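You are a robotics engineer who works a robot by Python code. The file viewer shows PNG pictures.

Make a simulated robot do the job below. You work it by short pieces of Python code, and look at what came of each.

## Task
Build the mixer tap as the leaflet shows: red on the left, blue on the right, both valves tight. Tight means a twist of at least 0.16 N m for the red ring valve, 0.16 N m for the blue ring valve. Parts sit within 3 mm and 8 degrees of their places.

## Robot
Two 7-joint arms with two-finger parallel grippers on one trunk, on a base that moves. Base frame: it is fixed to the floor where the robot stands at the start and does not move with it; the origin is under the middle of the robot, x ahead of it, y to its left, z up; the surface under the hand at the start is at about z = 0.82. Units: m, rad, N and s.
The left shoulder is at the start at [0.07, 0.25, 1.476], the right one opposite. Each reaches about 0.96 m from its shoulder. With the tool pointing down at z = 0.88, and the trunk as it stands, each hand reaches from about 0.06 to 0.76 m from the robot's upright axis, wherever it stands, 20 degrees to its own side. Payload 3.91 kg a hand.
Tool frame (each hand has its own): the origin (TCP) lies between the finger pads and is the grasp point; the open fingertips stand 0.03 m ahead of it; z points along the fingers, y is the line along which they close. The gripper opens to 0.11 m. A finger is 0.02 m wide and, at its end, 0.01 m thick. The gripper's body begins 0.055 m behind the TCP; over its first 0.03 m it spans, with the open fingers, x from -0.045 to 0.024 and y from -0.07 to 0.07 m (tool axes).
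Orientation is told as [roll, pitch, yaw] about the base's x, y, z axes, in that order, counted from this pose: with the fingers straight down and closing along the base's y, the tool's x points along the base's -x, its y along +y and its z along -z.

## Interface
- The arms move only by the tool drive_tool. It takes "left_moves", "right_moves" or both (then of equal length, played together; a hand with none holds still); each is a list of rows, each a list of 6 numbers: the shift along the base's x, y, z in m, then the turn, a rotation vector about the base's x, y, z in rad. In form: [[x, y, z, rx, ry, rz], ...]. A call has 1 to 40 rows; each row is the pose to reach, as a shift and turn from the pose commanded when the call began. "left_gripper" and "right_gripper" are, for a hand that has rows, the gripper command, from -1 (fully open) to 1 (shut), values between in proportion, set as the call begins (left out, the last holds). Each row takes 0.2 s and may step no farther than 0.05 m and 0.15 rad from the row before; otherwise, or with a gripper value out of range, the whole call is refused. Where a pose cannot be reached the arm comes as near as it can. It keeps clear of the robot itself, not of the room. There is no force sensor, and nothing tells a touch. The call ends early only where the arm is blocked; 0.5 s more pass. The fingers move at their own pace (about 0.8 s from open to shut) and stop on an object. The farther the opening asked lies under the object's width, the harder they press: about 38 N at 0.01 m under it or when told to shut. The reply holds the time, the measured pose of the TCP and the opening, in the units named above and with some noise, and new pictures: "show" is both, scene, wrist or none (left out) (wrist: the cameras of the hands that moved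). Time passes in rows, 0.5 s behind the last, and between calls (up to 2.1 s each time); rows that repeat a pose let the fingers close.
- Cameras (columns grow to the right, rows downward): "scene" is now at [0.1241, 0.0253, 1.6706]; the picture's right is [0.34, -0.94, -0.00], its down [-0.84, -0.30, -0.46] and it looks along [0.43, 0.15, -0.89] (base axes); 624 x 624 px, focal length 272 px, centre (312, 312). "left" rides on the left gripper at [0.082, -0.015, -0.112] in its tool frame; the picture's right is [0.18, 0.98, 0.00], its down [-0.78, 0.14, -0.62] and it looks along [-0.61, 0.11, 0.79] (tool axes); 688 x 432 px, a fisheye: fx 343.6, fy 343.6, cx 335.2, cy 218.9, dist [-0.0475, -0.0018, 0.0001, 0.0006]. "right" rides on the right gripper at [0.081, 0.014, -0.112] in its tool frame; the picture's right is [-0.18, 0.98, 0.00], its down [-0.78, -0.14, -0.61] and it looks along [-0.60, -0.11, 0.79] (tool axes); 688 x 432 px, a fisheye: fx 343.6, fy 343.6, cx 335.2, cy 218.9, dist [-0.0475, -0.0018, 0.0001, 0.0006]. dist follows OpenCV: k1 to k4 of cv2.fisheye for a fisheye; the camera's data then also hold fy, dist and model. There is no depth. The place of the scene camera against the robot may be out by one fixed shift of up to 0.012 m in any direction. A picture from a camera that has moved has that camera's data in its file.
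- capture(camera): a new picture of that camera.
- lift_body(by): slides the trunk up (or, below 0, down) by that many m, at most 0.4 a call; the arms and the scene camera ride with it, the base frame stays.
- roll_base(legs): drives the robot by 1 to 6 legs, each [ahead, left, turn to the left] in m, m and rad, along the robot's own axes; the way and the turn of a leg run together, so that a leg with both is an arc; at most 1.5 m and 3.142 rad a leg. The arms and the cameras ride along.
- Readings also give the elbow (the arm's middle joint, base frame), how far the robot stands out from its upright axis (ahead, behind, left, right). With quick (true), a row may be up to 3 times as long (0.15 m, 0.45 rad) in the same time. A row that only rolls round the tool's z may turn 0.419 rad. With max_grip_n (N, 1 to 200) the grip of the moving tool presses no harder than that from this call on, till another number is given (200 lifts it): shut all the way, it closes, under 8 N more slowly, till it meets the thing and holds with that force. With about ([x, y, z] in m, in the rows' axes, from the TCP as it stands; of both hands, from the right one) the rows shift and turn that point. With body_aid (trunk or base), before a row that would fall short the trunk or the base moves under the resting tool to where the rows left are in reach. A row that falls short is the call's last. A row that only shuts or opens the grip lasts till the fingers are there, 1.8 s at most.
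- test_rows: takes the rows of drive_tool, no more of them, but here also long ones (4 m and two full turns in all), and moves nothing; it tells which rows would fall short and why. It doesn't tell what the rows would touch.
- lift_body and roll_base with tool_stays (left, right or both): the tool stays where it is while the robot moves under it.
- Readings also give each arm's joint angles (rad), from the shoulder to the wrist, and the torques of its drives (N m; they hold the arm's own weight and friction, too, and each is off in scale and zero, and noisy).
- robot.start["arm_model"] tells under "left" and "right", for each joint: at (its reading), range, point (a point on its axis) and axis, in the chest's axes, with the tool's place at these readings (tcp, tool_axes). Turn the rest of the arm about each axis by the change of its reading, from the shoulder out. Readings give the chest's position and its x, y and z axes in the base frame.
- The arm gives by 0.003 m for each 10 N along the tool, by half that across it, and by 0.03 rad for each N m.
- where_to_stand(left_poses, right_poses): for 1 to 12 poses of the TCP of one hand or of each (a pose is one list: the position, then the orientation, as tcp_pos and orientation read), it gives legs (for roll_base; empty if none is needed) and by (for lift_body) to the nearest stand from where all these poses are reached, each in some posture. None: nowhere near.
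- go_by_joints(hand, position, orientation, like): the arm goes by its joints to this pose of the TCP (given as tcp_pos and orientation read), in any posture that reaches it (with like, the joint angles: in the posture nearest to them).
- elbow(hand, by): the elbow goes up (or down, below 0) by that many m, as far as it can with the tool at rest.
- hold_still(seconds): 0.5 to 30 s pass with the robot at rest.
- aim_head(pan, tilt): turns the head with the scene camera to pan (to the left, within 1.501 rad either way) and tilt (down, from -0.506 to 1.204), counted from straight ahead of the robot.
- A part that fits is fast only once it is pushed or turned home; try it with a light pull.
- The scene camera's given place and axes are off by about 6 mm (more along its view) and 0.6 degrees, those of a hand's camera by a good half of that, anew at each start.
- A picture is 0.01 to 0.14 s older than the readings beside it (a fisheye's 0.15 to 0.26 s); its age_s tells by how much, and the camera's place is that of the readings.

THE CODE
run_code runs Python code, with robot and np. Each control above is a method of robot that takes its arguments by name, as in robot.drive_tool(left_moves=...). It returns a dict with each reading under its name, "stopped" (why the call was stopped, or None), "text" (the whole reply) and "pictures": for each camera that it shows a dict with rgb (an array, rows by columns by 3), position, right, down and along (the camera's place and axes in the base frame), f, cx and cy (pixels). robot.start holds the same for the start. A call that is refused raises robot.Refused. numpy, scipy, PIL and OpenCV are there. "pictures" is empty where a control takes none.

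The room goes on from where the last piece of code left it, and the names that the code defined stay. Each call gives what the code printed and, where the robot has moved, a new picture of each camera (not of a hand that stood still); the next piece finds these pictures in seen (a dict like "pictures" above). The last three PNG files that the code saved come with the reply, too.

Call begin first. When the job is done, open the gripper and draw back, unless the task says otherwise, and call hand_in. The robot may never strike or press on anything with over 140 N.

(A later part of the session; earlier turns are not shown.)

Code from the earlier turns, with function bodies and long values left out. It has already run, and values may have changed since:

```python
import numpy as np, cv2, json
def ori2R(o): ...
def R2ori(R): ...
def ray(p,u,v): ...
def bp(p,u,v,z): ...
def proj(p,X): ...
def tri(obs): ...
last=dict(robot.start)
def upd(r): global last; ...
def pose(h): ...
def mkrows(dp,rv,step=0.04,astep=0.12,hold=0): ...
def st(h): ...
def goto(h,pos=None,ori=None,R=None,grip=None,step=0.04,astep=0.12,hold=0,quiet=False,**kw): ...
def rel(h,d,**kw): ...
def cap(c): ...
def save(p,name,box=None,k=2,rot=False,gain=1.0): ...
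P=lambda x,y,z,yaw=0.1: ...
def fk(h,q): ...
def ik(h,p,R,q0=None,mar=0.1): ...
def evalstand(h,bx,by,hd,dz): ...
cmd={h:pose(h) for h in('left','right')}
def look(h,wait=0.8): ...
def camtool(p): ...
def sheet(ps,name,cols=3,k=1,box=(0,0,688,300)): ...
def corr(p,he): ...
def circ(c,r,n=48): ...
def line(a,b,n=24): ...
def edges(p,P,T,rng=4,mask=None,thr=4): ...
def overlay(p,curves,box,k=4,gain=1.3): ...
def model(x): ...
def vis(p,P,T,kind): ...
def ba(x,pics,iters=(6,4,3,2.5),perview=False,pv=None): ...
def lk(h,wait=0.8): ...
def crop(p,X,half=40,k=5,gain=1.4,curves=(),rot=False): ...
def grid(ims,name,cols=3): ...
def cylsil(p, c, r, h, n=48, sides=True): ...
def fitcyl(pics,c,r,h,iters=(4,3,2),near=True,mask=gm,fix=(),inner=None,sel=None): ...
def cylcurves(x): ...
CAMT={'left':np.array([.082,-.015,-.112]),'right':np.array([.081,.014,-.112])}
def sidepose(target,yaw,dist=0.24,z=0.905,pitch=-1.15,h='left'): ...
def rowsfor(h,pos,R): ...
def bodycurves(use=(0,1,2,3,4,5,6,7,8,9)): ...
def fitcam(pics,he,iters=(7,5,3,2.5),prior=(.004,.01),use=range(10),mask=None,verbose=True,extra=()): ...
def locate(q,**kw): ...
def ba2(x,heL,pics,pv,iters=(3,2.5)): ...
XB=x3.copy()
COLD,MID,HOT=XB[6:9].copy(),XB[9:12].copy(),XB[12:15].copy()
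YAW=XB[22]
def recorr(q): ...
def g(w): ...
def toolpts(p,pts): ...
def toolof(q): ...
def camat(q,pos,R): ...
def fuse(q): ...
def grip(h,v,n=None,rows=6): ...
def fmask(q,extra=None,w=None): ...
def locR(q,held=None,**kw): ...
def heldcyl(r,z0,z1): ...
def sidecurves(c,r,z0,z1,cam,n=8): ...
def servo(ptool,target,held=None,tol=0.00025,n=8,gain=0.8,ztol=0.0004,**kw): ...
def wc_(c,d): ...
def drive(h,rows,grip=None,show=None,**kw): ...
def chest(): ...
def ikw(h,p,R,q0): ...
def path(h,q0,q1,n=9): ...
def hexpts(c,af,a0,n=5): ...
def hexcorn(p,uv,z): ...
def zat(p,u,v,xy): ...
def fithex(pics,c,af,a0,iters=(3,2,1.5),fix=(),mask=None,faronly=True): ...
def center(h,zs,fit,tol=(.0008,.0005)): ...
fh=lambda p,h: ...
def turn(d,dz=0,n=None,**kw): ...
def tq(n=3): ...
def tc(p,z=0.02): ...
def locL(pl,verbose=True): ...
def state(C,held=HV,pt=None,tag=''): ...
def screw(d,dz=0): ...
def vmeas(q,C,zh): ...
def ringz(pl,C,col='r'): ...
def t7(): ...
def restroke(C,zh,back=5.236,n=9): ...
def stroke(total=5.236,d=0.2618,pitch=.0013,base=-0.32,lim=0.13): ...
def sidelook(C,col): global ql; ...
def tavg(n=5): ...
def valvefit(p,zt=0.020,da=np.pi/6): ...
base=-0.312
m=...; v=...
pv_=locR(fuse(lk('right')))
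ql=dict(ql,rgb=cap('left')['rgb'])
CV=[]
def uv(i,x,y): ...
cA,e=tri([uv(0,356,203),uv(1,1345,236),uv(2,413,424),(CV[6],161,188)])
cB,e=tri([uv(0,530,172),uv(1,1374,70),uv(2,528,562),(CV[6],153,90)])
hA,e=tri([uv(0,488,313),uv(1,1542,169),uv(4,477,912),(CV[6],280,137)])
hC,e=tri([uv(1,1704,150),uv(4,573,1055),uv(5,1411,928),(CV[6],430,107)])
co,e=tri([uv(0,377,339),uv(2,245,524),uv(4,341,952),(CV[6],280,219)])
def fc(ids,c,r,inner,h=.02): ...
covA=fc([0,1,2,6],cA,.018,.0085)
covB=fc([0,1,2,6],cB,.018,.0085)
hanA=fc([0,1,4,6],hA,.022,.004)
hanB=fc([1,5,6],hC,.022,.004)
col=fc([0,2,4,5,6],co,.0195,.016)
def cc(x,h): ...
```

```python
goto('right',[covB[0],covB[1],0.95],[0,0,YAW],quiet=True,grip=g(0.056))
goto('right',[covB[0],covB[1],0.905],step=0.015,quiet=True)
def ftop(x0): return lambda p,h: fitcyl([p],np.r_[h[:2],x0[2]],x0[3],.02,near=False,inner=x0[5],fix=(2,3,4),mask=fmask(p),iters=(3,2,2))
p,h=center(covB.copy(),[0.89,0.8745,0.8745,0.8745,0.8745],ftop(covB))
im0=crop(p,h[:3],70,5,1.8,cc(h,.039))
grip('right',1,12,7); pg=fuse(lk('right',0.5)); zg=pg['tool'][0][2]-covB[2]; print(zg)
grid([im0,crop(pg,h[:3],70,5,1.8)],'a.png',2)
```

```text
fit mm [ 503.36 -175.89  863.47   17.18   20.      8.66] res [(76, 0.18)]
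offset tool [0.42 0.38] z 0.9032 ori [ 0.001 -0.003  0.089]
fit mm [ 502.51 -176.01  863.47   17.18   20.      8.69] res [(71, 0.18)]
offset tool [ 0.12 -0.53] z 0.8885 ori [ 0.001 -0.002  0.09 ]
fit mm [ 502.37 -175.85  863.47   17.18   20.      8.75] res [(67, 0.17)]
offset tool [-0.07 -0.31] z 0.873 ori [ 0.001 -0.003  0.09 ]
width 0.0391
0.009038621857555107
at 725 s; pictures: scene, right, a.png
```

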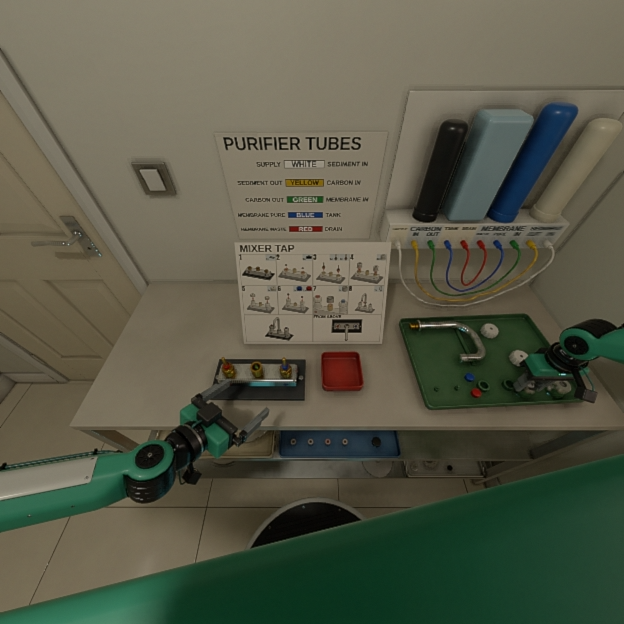

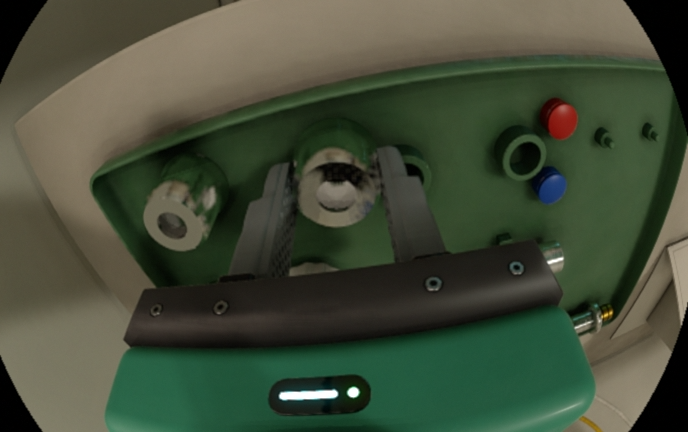

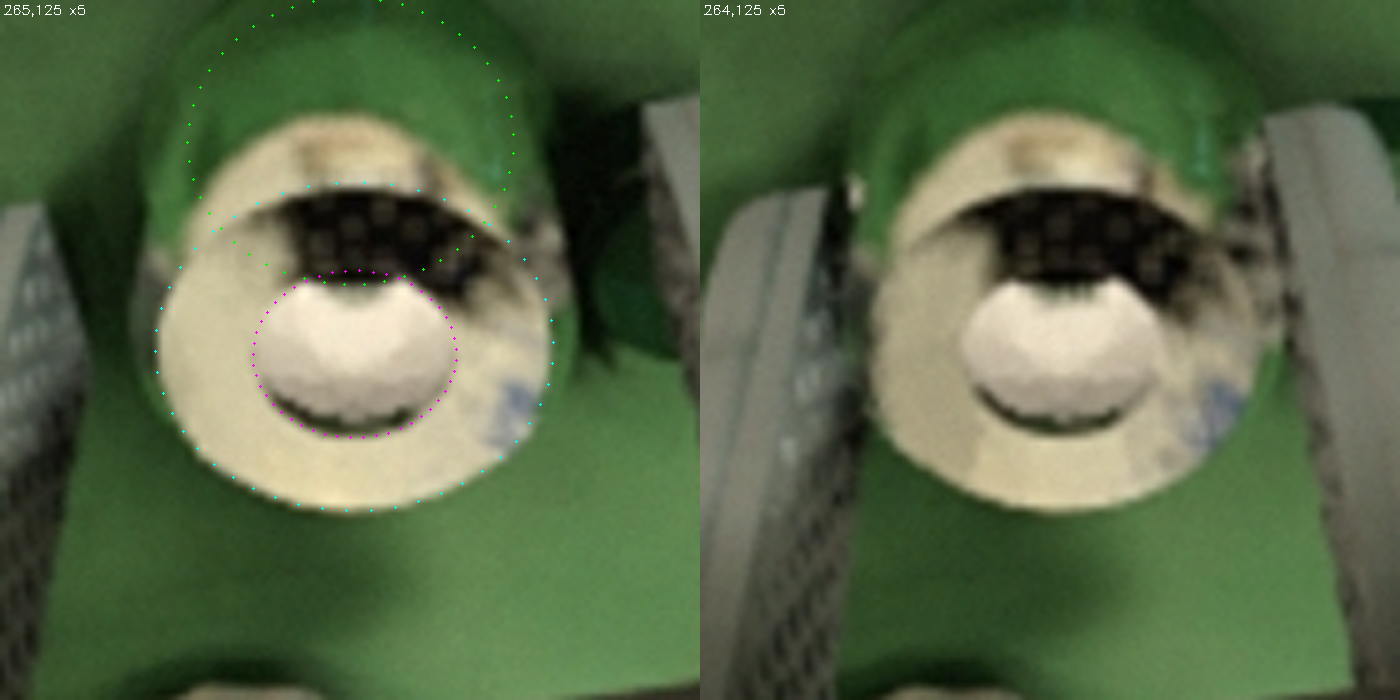

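```python
rel('right',[0,0,0.015],step=0.005,quiet=True)
rel('right',[0,0,0.11],step=0.03,quiet=True)
pM,RM=sidepose(MID,-0.22,0.27,z=0.925); print(pM)
print(robot.test_rows(left_moves=rowsfor('left',pM,RM))['text'])
r=goto('left',pM,R=RM); print(last['left_joint angles'],last['left_elbow'])
goto('right',[0.49,0.15,1.01],quiet=True)
goto('right',[COLD[0],COLD[1],1.0],quiet=True)
BODYTOP=COLD[2]-0.014
def ucyl(C,r,z0,z1): return np.vstack([circ([C[0],C[1],z0],r,16)[0],circ([C[0],C[1],z1],r,16)[0]])
e1=np.array([np.cos(YAW),np.sin(YAW),0]); e2=np.array([-np.sin(YAW),np.cos(YAW),0])
BLOCK=np.array([np.r_[(MID+a*.023*e1+b*.099*e2)[:2],z] for a in(-1,1) for b in(-1,1) for z in(.834,.870)])
OCC={'cold':[ucyl(COLD,.016,.869,.905),ucyl(COLD,.0045,.9,.937)],'hot':[ucyl(HOT,.016,.869,.905),ucyl(HOT,.0045,.9,.937)]}
def hull(m,q,P):
    cv2.fillConvexPoly(m,cv2.convexHull(np.round(np.clip(proj(q,P),-3000,3000)).astype(np.int32)),1)
def locR(q,held=None,verbose=True,mid=True):
    pos,R=toolof(q); m=fmask(q,None if held is None else pos+held@R.T)
    for k in OCC.values():
        for P in k: hull(m,q,P)
    lp,lR=pose('left')
    for sy in(-1,1): hull(m,q,lp+np.array([[sx*.014,sy*d,z] for sx in(-1,1) for d in(.053,.075) for z in(-.06,.033)])@lR.T)
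    m=cv2.dilate(m,np.ones((3,3),np.uint8))
    mb=m.copy(); hull(mb,q,BLOCK); hull(mb,q,ucyl(MID,.016,.869,.896))
    cvs=model(XB); ex=[]
    for i in ((2,3) if mid else ())+(6,7,8,9):
        P,T,k=cvs[i]
        if i>=6:
            a=P[0]-(P[1]-P[0])*1.2; b=P[-1]+(P[1]-P[0])*1.2; P,T=line(a,b,40); u=np.round(proj(q,P)).astype(int); ok=mb[np.clip(u[:,1],0,431),np.clip(u[:,0],0,687)]==0
            if ok.sum()==0: continue
            P,T=P[ok],T[ok]
        ex.append((P,T,k))
    r=locate(q,mask=m,use=(),extra=ex,verbose=verbose); r['tool']=toolof(r); return r
HC=heldcyl(.0225,zg-.001,zg+.04)
q=locR(fuse(lk('right')),HC); pos,R=q['tool']; print(pos,cmd['right'][0])
h=fitcyl([q],pos+R@[0,-.0004,zg],covB[3],.02,near=False,inner=.0086,fix=(2,3,4),mask=fmask(q)); CT=R.T@(h[:3]-pos); print('cover top in tool',CT*1000)
ql=locL(fuse(lk('left',0.5)))
def cov(c): return [circ(c,.0171)[0],circ(c-[0,0,.039],.021)[0]]
stems=[circ(C+[0,0,.0525],.0036,12)[0] for C in (COLD,HOT)]
grid([crop(q,h[:3],70,5,1.6,cov(h[:3])+stems),crop(ql,COLD+[0,0,.06],70,5,1.6,cov(h[:3])+stems+[circ(COLD,.0156)[0]],rot=True)],'a.png',2)
```

```text
[0.3364 0.5738 0.9541]
every row is in reach
left pos [0.3359, 0.5715, 0.9545] ori [-0.002, -1.15, -0.216] w 0.1102 cmd [0.3364 0.5738 0.9541] [-0.   -1.15 -0.22] t 728.5
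[0.752, 1.014, -1.766, 2.353, 2.51, 0.955, -1.545] [0.0339, 0.9391, 1.1422]
cam [ 1.6  -0.38  1.25  0.38  0.65  0.64] [(154, 0.08)]
[0.4723 0.4582 0.9969] [0.4711 0.4556 1.    ]
fit mm [471.95 457.93 987.84  17.18  20.     8.7 ] res [(67, 0.17)]
cover top in tool [ 0.4186 -0.2983  9.0376]
cam [ 0.22 -0.    0.12 -0.22  2.24 -0.18] [(97, 0.18)]
at 735 s; pictures: scene, right, left, a.png
```

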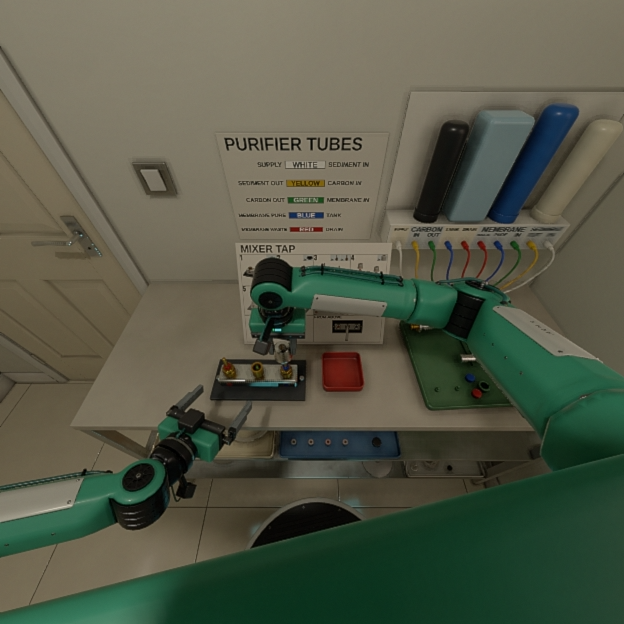

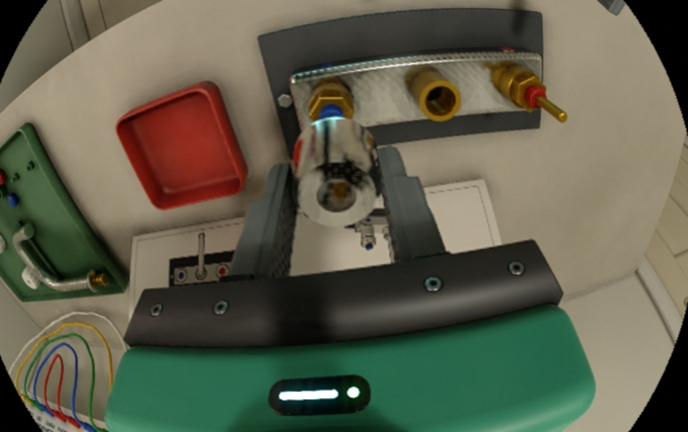

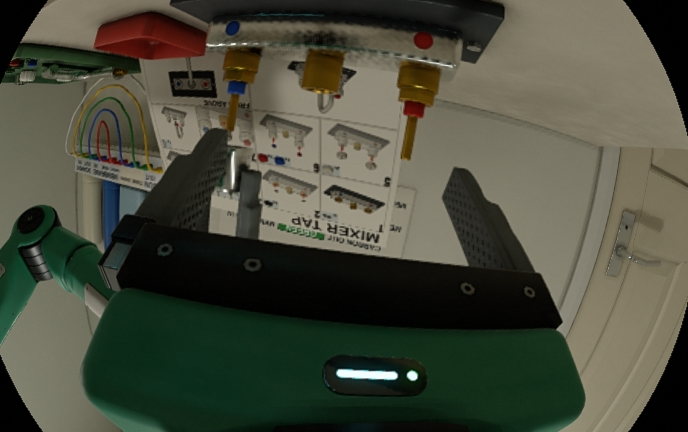

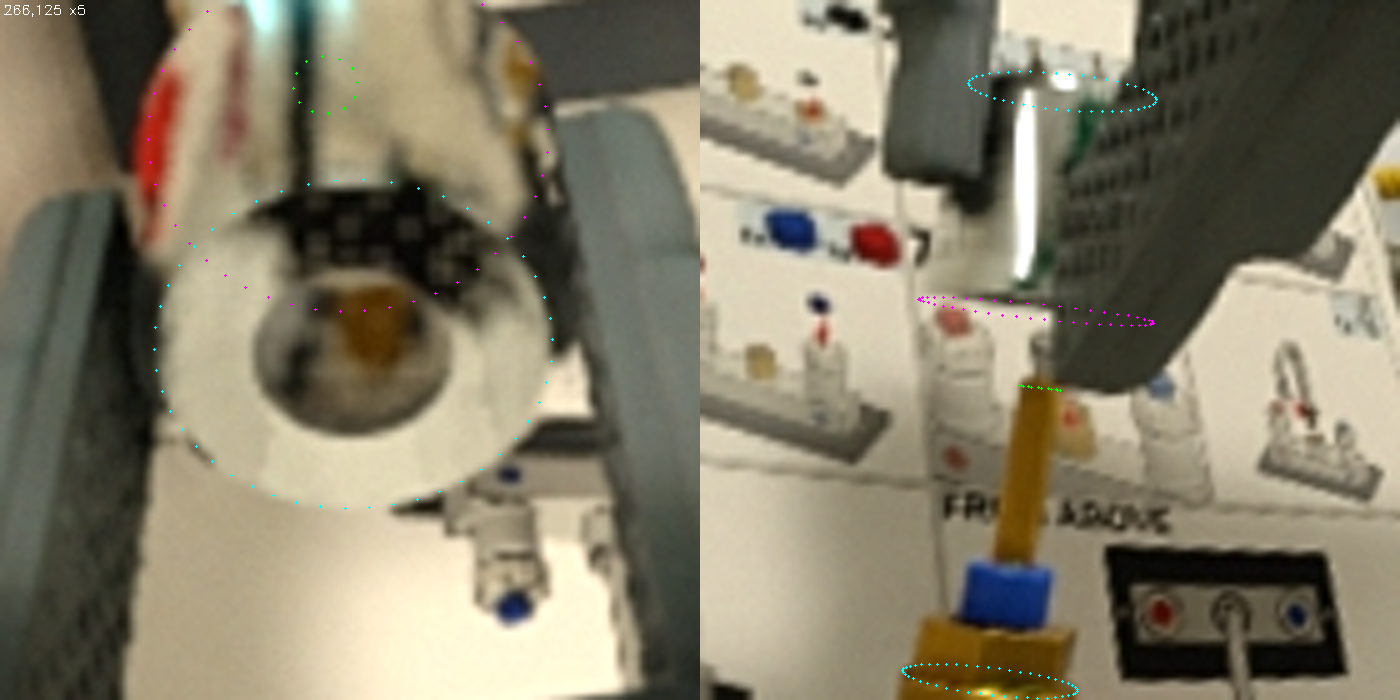

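```python
Rn=ori2R([0,-1.15,-0.33]); cpos=cmd['left'][0]+cmd['left'][1]@CAMT['left']; goto('left',cpos-Rn@CAMT['left'],R=Rn,quiet=True)
CB=CT+[0,0,.039]
q=servo(CB,COLD+[0,0,.060],HC,tol=.0007,ztol=.002,n=4)
rel('right',[0,0,-0.040],step=0.008,quiet=True)
q=servo(CB,COLD+[0,0,.016],HC,tol=.0005,ztol=.001,n=4)
q=servo(CB,COLD+[0,0,.003],HC,tol=.0003,ztol=.001,n=6)
ql=locL(fuse(lk('left',0.5))); pos,R=q['tool']
grid([crop(q,pos+R@CT,70,5,1.6,cov(pos+R@CT)+stems),crop(ql,COLD+[0,0,.02],50,7,1.6,cov(pos+R@CT)+stems+[circ(COLD,.0156)[0]],rot=True)],'a.png',2)
```

```text
0 err mm [-0.97 -2.19 -5.65] ori [ 0.002 -0.003  0.09 ]
1 err mm [ 0.44  1.75 -1.18] ori [ 0.003 -0.003  0.091]
2 err mm [ 0.69  0.8  -1.29] ori [ 0.003 -0.003  0.091]
3 err mm [-0.02 -0.42 -0.4 ] ori [ 0.002 -0.003  0.09 ]
0 err mm [ 0.34  0.04 -3.26] ori [ 0.003 -0.003  0.09 ]
1 err mm [-1.07 -0.2  -0.46] ori [ 0.003 -0.002  0.09 ]
2 err mm [ 0.16 -0.07 -0.48] ori [ 0.003 -0.003  0.09 ]
0 err mm [  0.16  -0.1  -13.49] ori [ 0.003 -0.003  0.09 ]
1 err mm [ 1.17  0.11 -3.03] ori [ 0.003 -0.003  0.09 ]
2 err mm [-0.65 -0.05 -0.17] ori [ 0.003 -0.003  0.09 ]
3 err mm [-0.7  -0.07 -0.18] ori [ 0.003 -0.003  0.091]
4 err mm [ 0.02 -0.07 -0.29] ori [ 0.003 -0.003  0.09 ]
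cam [ 0.13 -0.05  0.38 -0.47  2.46 -0.09] [(104, 0.26)]
at 750 s; pictures: scene, right, left, a.png
```

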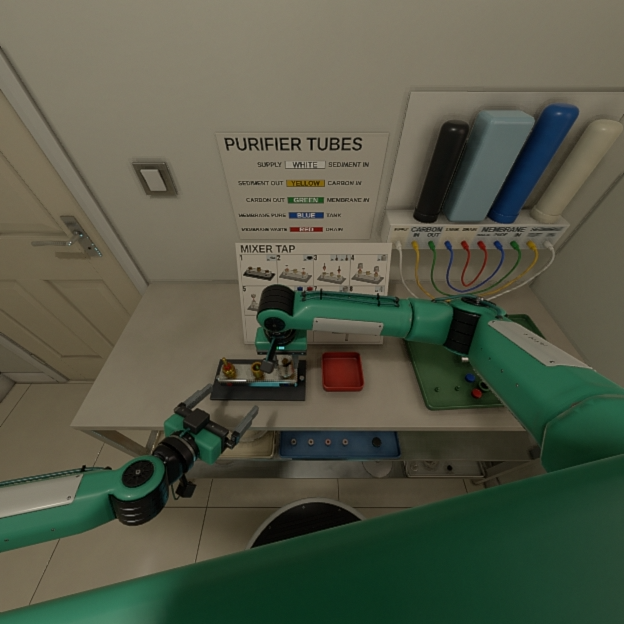

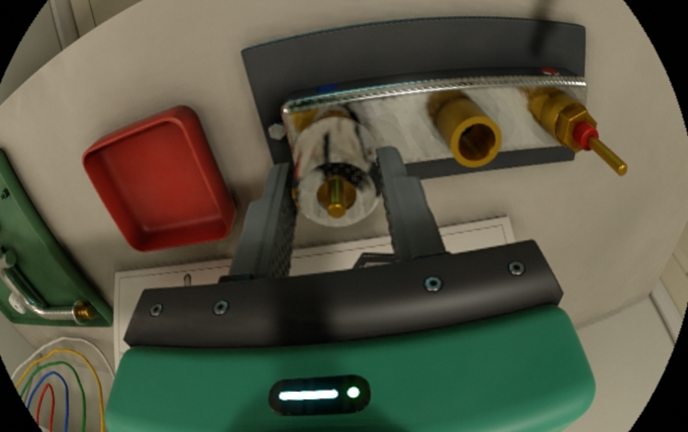

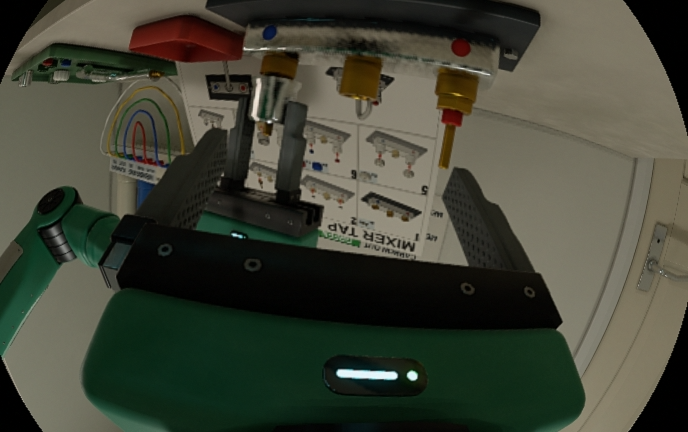

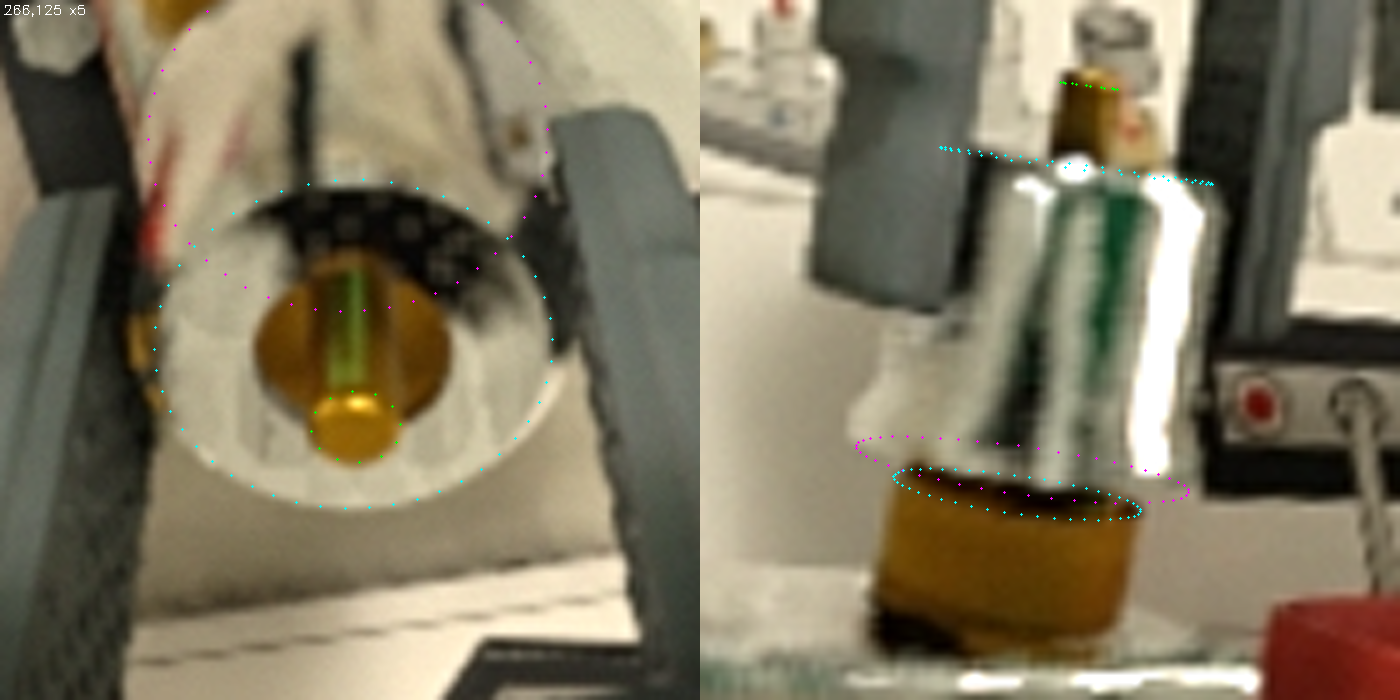

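```python
CB=CT+[0,0,.038]
def lower(C,held,pt,depth,step=0.002,load=0.0015,kxy=0.3,n=20):
    q,e=state(C,held,pt); z0=cmd['right'][0][2]-q['tool'][0][2]
    for i in range(n):
        r=rel('right',[-e[0]*kxy,-e[1]*kxy,-step],step=0.001,quiet=True); q,e=state(C,held,pt)
        if r['stopped'] or cmd['right'][0][2]-q['tool'][0][2]-z0<-load or e[2]<depth: break
    return q,e
q,e=lower(COLD,HC,CB,-0.016)
ql=dict(ql,rgb=cap('left')['rgb']); pos,R=q['tool']
grid([crop(q,pos+R@CT,70,5,1.6),crop(ql,COLD+[0,0,.02],50,7,1.6,[circ(COLD-[0,0,.014],.022)[0]],rot=True)],'a.png',2)
```

```text
rel mm [-0.09  0.08  4.32] cmd-meas [-0.7 -0.2  2.4] q7 1.545 t1 18.13 t6 0.15 t7 -0.38 -0.27 w 0.0391
 rel mm [-0.36  0.07  2.9 ] cmd-meas [-0.4 -0.3  1.9] q7 1.545 t1 18.76 t6 -0.01 t7 -0.21 -0.28 w 0.0391
 rel mm [-0.77 -0.01  0.93] cmd-meas [ 0.2 -0.2  1.8] q7 1.545 t1 18.59 t6 0.22 t7 -0.3 -0.43 w 0.0391
 rel mm [-0.23 -0.03 -1.04] cmd-meas [-0.1 -0.2  1.8] q7 1.541 t1 18.04 t6 0.06 t7 -0.31 -0.35 w 0.0391
 rel mm [-0.47 -0.03 -2.47] cmd-meas [ 0.1 -0.2  1.2] q7 1.541 t1 18.42 t6 0.11 t7 -0.37 -0.29 w 0.0391
 rel mm [-1.    0.53 -5.35] cmd-meas [ 0.9 -0.7  2.1] q7 1.541 t1 17.48 t6 0.21 t7 -0.32 -0.39 w 0.0391
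 rel mm [-0.33  0.58 -7.13] cmd-meas [ 0.4 -0.9  1.9] q7 1.538 t1 17.37 t6 0.05 t7 -0.36 -0.24 w 0.0391
 rel mm [-0.66  0.03 -9.24] cmd-meas [ 0.9 -0.5  2. ] q7 1.536 t1 18.51 t6 0.11 t7 -0.25 -0.41 w 0.0391
 rel mm [ -0.05   0.14 -11.14] cmd-meas [ 0.5 -0.7  1.9] q7 1.534 t1 18.38 t6 0.12 t7 -0.36 -0.34 w 0.0391
 rel mm [  0.    -0.51 -12.43] cmd-meas [ 0.4 -0.   1.2] q7 1.532 t1 17.44 t6 0.01 t7 -0.33 -0.42 w 0.0391
 rel mm [  0.13  -0.43 -14.29] cmd-meas [0.3 0.  1. ] q7 1.531 t1 18.39 t6 0.03 t7 -0.28 -0.25 w 0.0391
 rel mm [  0.3   -0.18 -16.03] cmd-meas [ 0.1 -0.1  0.8] q7 1.529 t1 17.02 t6 0.01 t7 -0.42 -0.36 w 0.0391
at 765 s; pictures: scene, right, a.png
```

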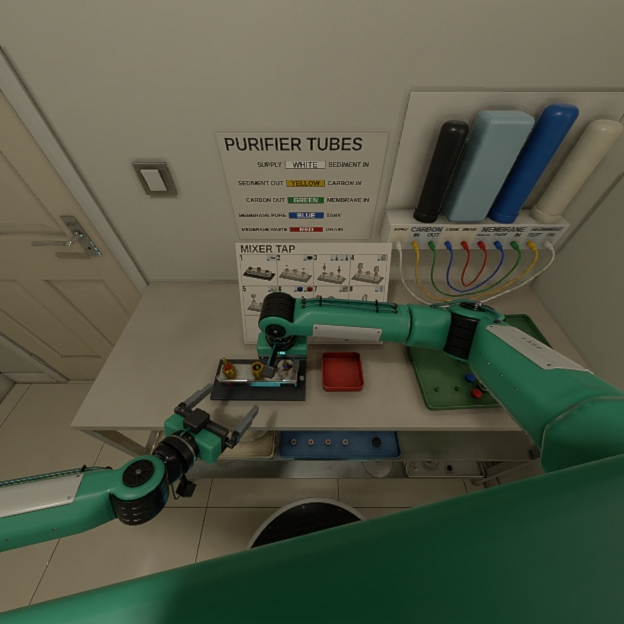

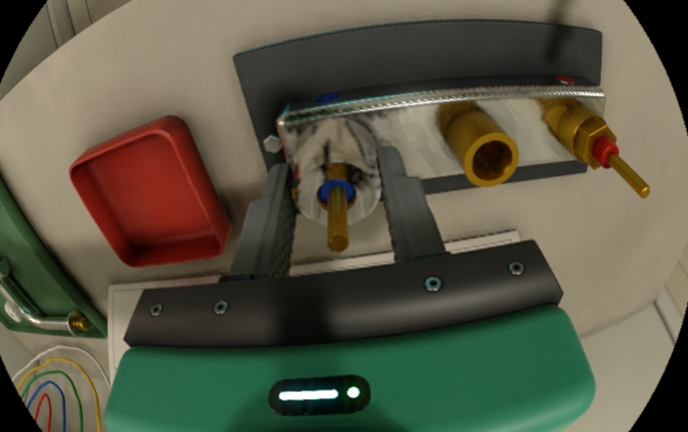

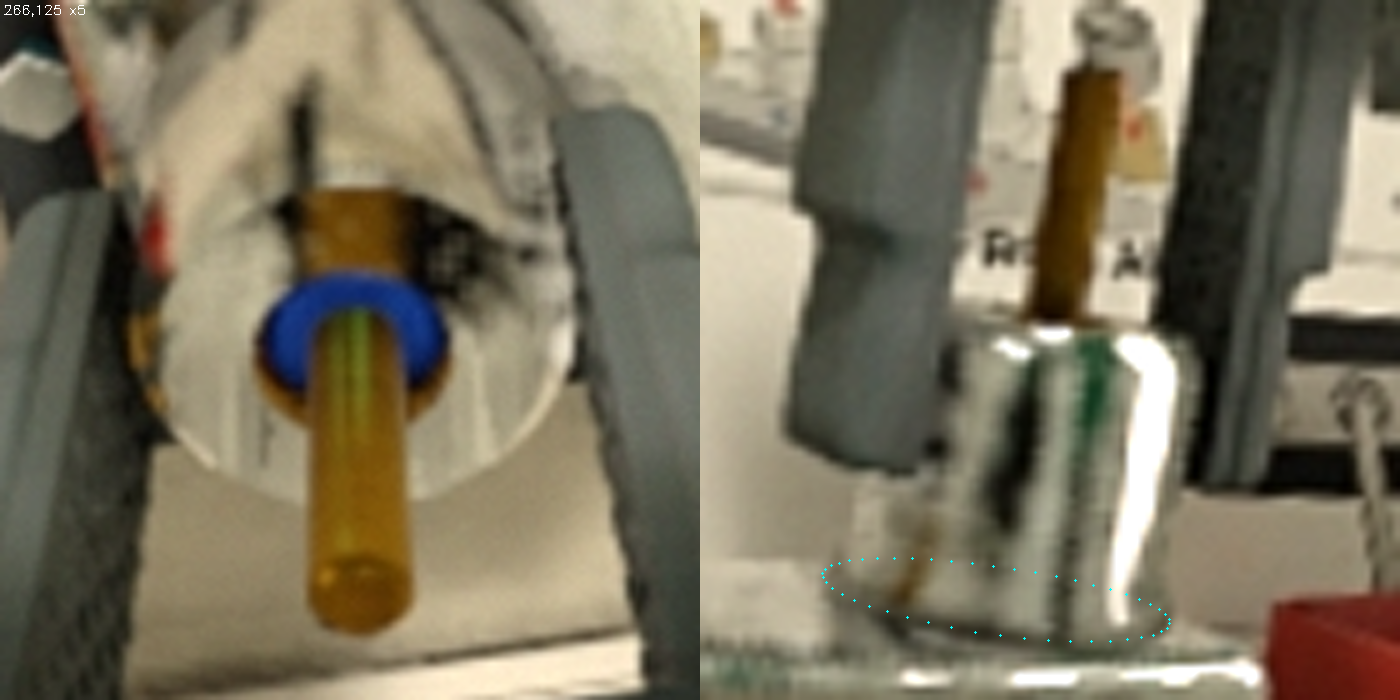

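```python
for dz in(-.0015,-.0015,0.003,0.002,0.002,0.002):
    rel('right',[0,0,dz],step=0.001,quiet=True); q,e=state(COLD,HC,CB,tag=dz)
ql=dict(ql,rgb=cap('left')['rgb']); pos,R=q['tool']
grid([crop(q,pos+R@CT,70,5,1.6),crop(ql,COLD+[0,0,.02],50,7,1.6,[circ(COLD-[0,0,.014],.022)[0]],rot=True)],'a.png',2)
```

```text
-0.0015 rel mm [  0.3   -0.18 -16.07] cmd-meas [ 0.1 -0.1 -0.7] q7 1.529 t1 15.79 t6 0.15 t7 -0.33 -0.39 w 0.0391
-0.0015 rel mm [  0.41  -0.14 -16.37] cmd-meas [ 0.  -0.1 -1.9] q7 1.527 t1 13.51 t6 0.25 t7 -0.27 -0.16 w 0.0391
0.003 rel mm [  0.33  -0.17 -16.35] cmd-meas [ 0.1 -0.1  1.1] q7 1.532 t1 15.96 t6 0.12 t7 -0.39 -0.24 w 0.0391
0.002 rel mm [ -0.1   -0.32 -15.36] cmd-meas [0.5 0.  2.1] q7 1.534 t1 17.99 t6 0.08 t7 -0.31 -0.3 w 0.0391
0.002 rel mm [  0.33  -0.1  -13.11] cmd-meas [ 0.1 -0.2  1.9] q7 1.534 t1 18.0 t6 0.08 t7 -0.24 -0.33 w 0.0391
0.002 rel mm [  0.35   0.25 -11.66] cmd-meas [-0.2 -0.7  2.4] q7 1.532 t1 19.49 t6 0.32 t7 -0.42 -0.41 w 0.0391
at 773 s; pictures: scene, right, a.png
```

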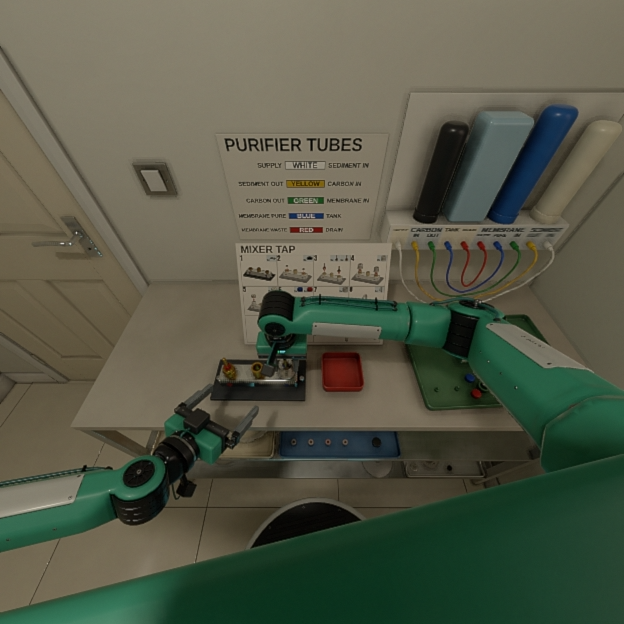

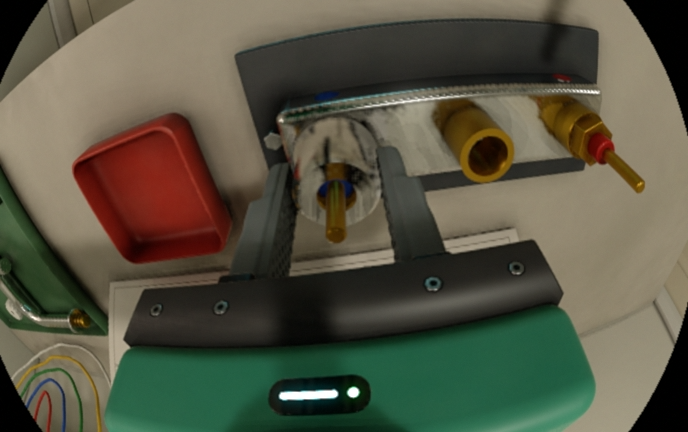

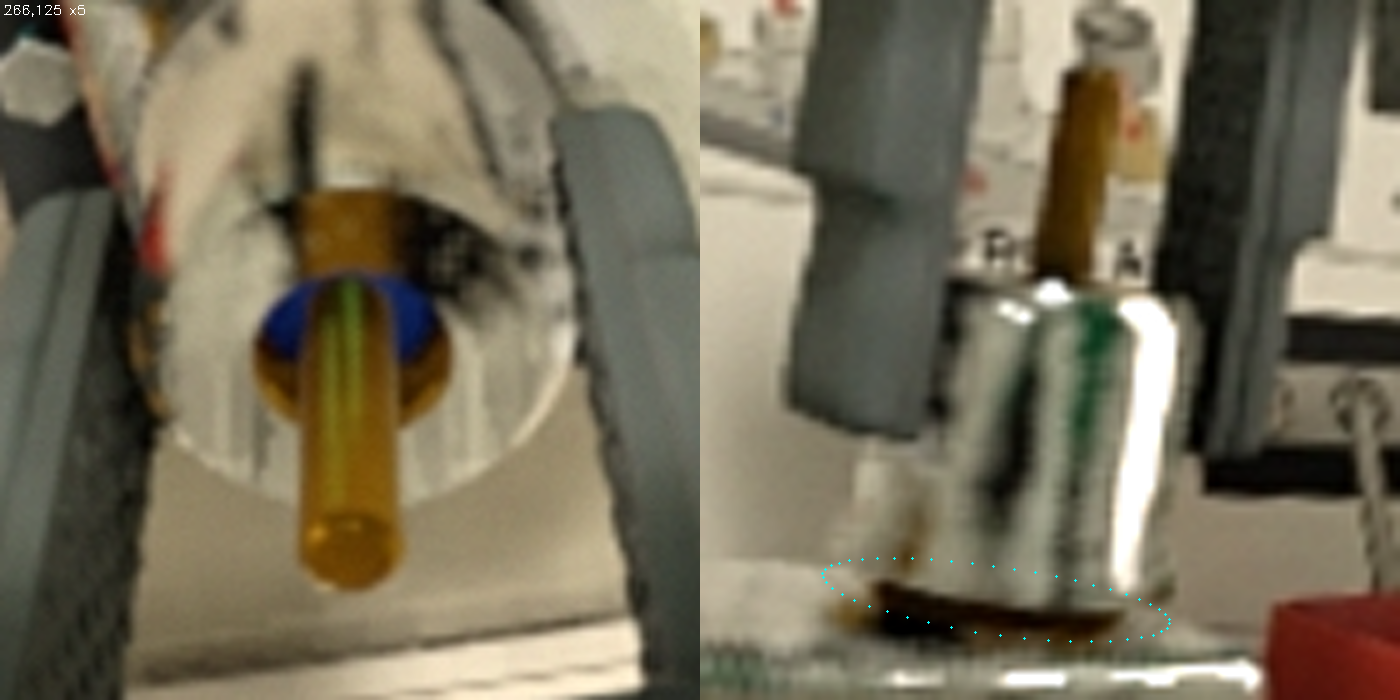

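```python
grip('right',1,25,3)
for dz in(-.005,-.003,-.003,-.002,0.007,0.002,0.003):
    rel('right',[0,0,dz],step=0.001,quiet=True); q,e=state(COLD,HC,CB,tag=dz)
    if dz==-.002: im0=crop(dict(ql,rgb=cap('left')['rgb']),COLD+[0,0,.01],35,10,1.6,rot=True)
im1=crop(dict(ql,rgb=cap('left')['rgb']),COLD+[0,0,.01],35,10,1.6,rot=True)
grid([im0,im1],'a.png',2)
```

```text
width 0.0389
-0.005 rel mm [  0.03   0.04 -16.  ] cmd-meas [ 0.1 -0.5  1.8] q7 1.529 t1 18.0 t6 0.08 t7 -0.4 -0.35 w 0.0389
-0.003 rel mm [ -0.     0.07 -16.33] cmd-meas [ 0.4 -0.4 -0.9] q7 1.531 t1 14.58 t6 0.36 t7 -0.35 -0.36 w 0.0389
-0.003 rel mm [ -0.03   0.12 -16.38] cmd-meas [ 0.3 -0.5 -3.9] q7 1.525 t1 13.36 t6 0.58 t7 -0.31 -0.36 w 0.0389
-0.002 rel mm [ -0.02   0.13 -16.42] cmd-meas [ 0.3 -0.5 -5.8] q7 1.525 t1 10.92 t6 0.71 t7 -0.4 -0.26 w 0.0389
0.007 rel mm [  0.28   0.24 -16.34] cmd-meas [-0.2 -0.7  1.1] q7 1.525 t1 17.75 t6 0.14 t7 -0.27 -0.27 w 0.0389
0.002 rel mm [  0.16   0.07 -15.2 ] cmd-meas [ 0.  -0.5  2. ] q7 1.529 t1 17.28 t6 0.18 t7 -0.29 -0.34 w 0.0389
0.003 rel mm [  0.01   0.19 -12.65] cmd-meas [ 0.1 -0.7  2.4] q7 1.531 t1 18.25 t6 0.1 t7 -0.28 -0.37 w 0.0389
at 785 s; pictures: scene, a.png
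```

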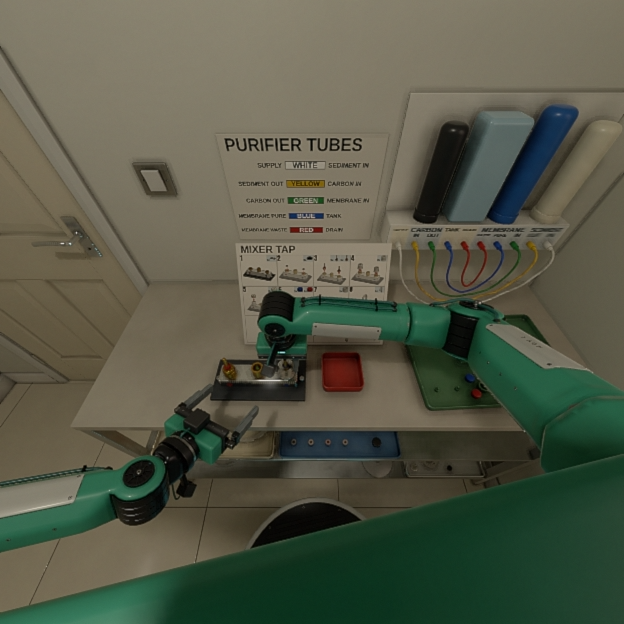

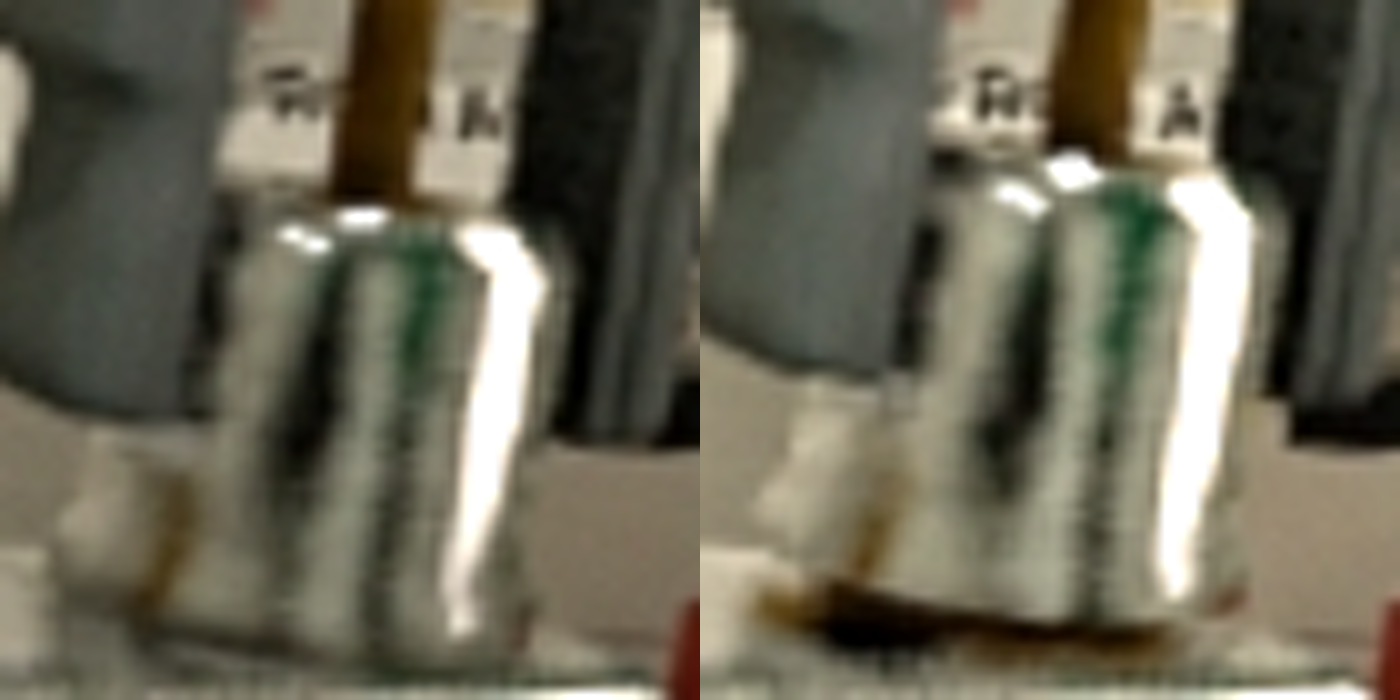

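```python
rel('right',[0,0,-0.0045],step=0.001,quiet=True); q,e=state(COLD,HC,CB)
grip('right',g(0.056),rows=3)
rel('right',[0,0,0.085],step=0.02,quiet=True)
OCC['cold'].append(ucyl(COLD,.023,.869,.908))
goto('right',[0.49,0.10,1.0],quiet=True)
goto('right',[covA[0],covA[1],0.95],quiet=True); print(last['right_elbow'],last['right_joint angles'])
goto('right',[covA[0],covA[1],0.905],step=0.015,quiet=True)
p,h=center(covA.copy(),[0.89,0.8755,0.8755,0.8755,0.8755],ftop(np.r_[covA[:2],covB[2:]]))
grid([crop(p,h[:3],70,5,1.8,cc(h,.038))],'a.png',1)
```

```text
rel mm [  0.13   0.04 -16.37] cmd-meas [ 0.1 -0.5  1.6] q7 1.527 t1 17.4 t6 0.0 t7 -0.24 -0.29 w 0.0389
width 0.0561
[0.214, -0.2843, 1.3569] [0.679, 1.782, -1.318, 1.656, 1.712, -0.939, 0.059]
fit mm [ 511.79 -258.87  863.47   17.18   20.      8.5 ] res [(72, 0.27)]
offset tool [0.62 0.48] z 0.9047 ori [0.    0.003 0.09 ]
fit mm [ 511.5  -259.85  863.47   17.18   20.      8.63] res [(69, 0.23)]
offset tool [ 0.75 -0.52] z 0.8892 ori [-0.001  0.002  0.091]
fit mm [ 511.62 -258.68  863.47   17.18   20.      8.57] res [(74, 0.26)]
offset tool [-0.33  0.33] z 0.8745 ori [-0.001  0.002  0.091]
at 799 s; pictures: scene, right, a.png
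```

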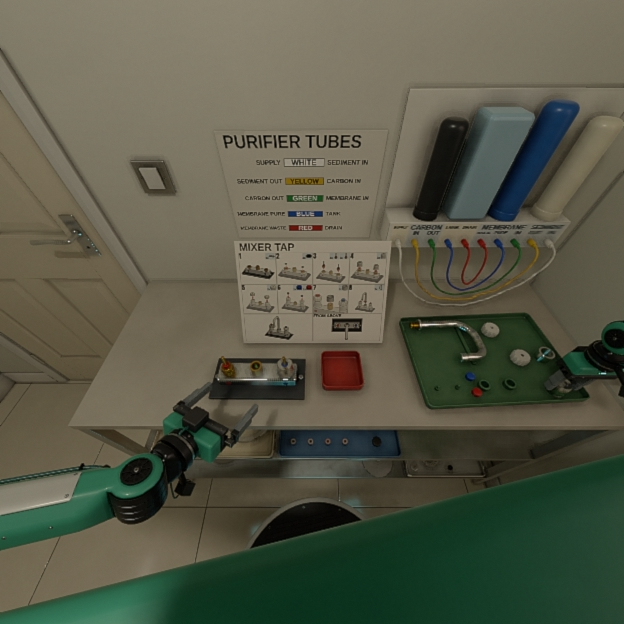

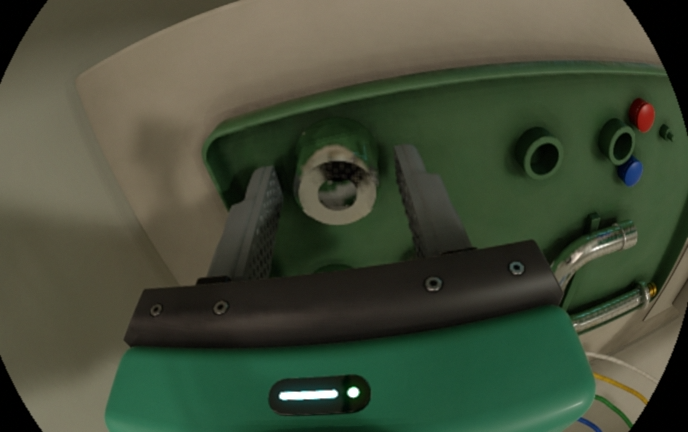

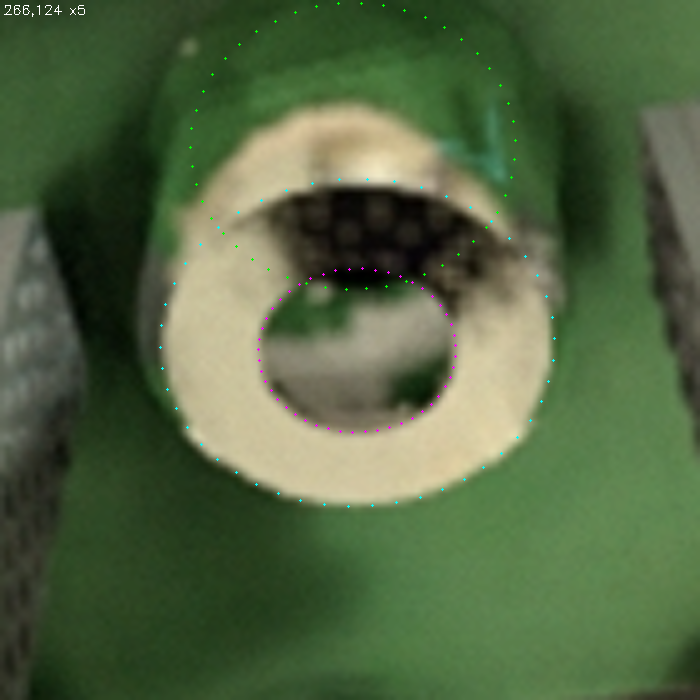

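```python
grip('right',1,12,7); pg=fuse(lk('right',0.5)); zg=pg['tool'][0][2]-covB[2]; print(zg)
rel('right',[0,0,0.015],step=0.005,quiet=True)
rel('right',[0,0.01,0.12],step=0.03,quiet=True)
goto('right',[0.49,0.15,1.015],quiet=True)
goto('right',[HOT[0],HOT[1],1.015],quiet=True)
HC=heldcyl(.0225,zg-.001,zg+.04)
q=locR(fuse(lk('right')),HC); pos,R=q['tool']; print(pos,cmd['right'][0])
h=fitcyl([q],pos+R@[0,-.0004,zg],covB[3],.02,near=False,inner=.0086,fix=(2,3,4),mask=fmask(q)); CT=R.T@(h[:3]-pos); print('cover top in tool',CT*1000)
CB=CT+[0,0,.038]
q=servo(CB,HOT+[0,0,.060],HC,tol=.0008,ztol=.002,n=4)
rel('right',[0,0,-0.040],step=0.008,quiet=True)
q=servo(CB,HOT+[0,0,.016],HC,tol=.0005,ztol=.001,n=4)
q=servo(CB,HOT+[0,0,.003],HC,tol=.0003,ztol=.001,n=6)
ql=dict(ql,rgb=cap('left')['rgb']); pos,R=q['tool']
def cov(c): return [circ(c,.0171)[0],circ(c-[0,0,.038],.022)[0]]
grid([crop(q,pos+R@CT,70,5,1.6,cov(pos+R@CT)+stems),crop(ql,HOT+[0,0,.02],50,7,1.6,cov(pos+R@CT)+stems+[circ(HOT,.0156)[0]],rot=True)],'a.png',2)
```

```text
width 0.0399
0.010751192544300459
cam [-0.5   0.29  0.2  -0.77 -0.88 -0.63] [(151, 0.08)]
[0.4581 0.6041 1.014 ] [0.4572 0.6042 1.015 ]
fit mm [ 458.15  603.65 1003.3    17.18   20.      8.64] res [(67, 0.21)]
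cover top in tool [-0.0731 -0.4282 10.7512]
0 err mm [ -0.87   0.6  -22.16] ori [-0.001  0.002  0.091]
1 err mm [ 0.66 -0.52 -3.43] ori [-0.     0.002  0.091]
2 err mm [ 0.06 -0.23 -0.75] ori [-0.     0.002  0.092]
0 err mm [ 0.15  0.41 -4.35] ori [-0.001  0.003  0.091]
1 err mm [ 0.46  0.14 -1.32] ori [-0.001  0.002  0.091]
2 err mm [-0.1  -0.39  0.17] ori [-0.001  0.002  0.091]
0 err mm [ -0.04  -0.34 -12.7 ] ori [-0.001  0.002  0.091]
1 err mm [ 0.42  0.13 -2.68] ori [-0.     0.002  0.091]
2 err mm [-0.73  0.12 -1.06] ori [-0.001  0.003  0.091]
3 err mm [0.55 0.06 0.07] ori [-0.001  0.002  0.091]
4 err mm [-0.24 -0.23  0.15] ori [-0.001  0.003  0.091]
5 err mm [-0.19  0.65 -0.73] ori [-0.     0.003  0.091]
at 828 s; pictures: scene, right, a.png
```

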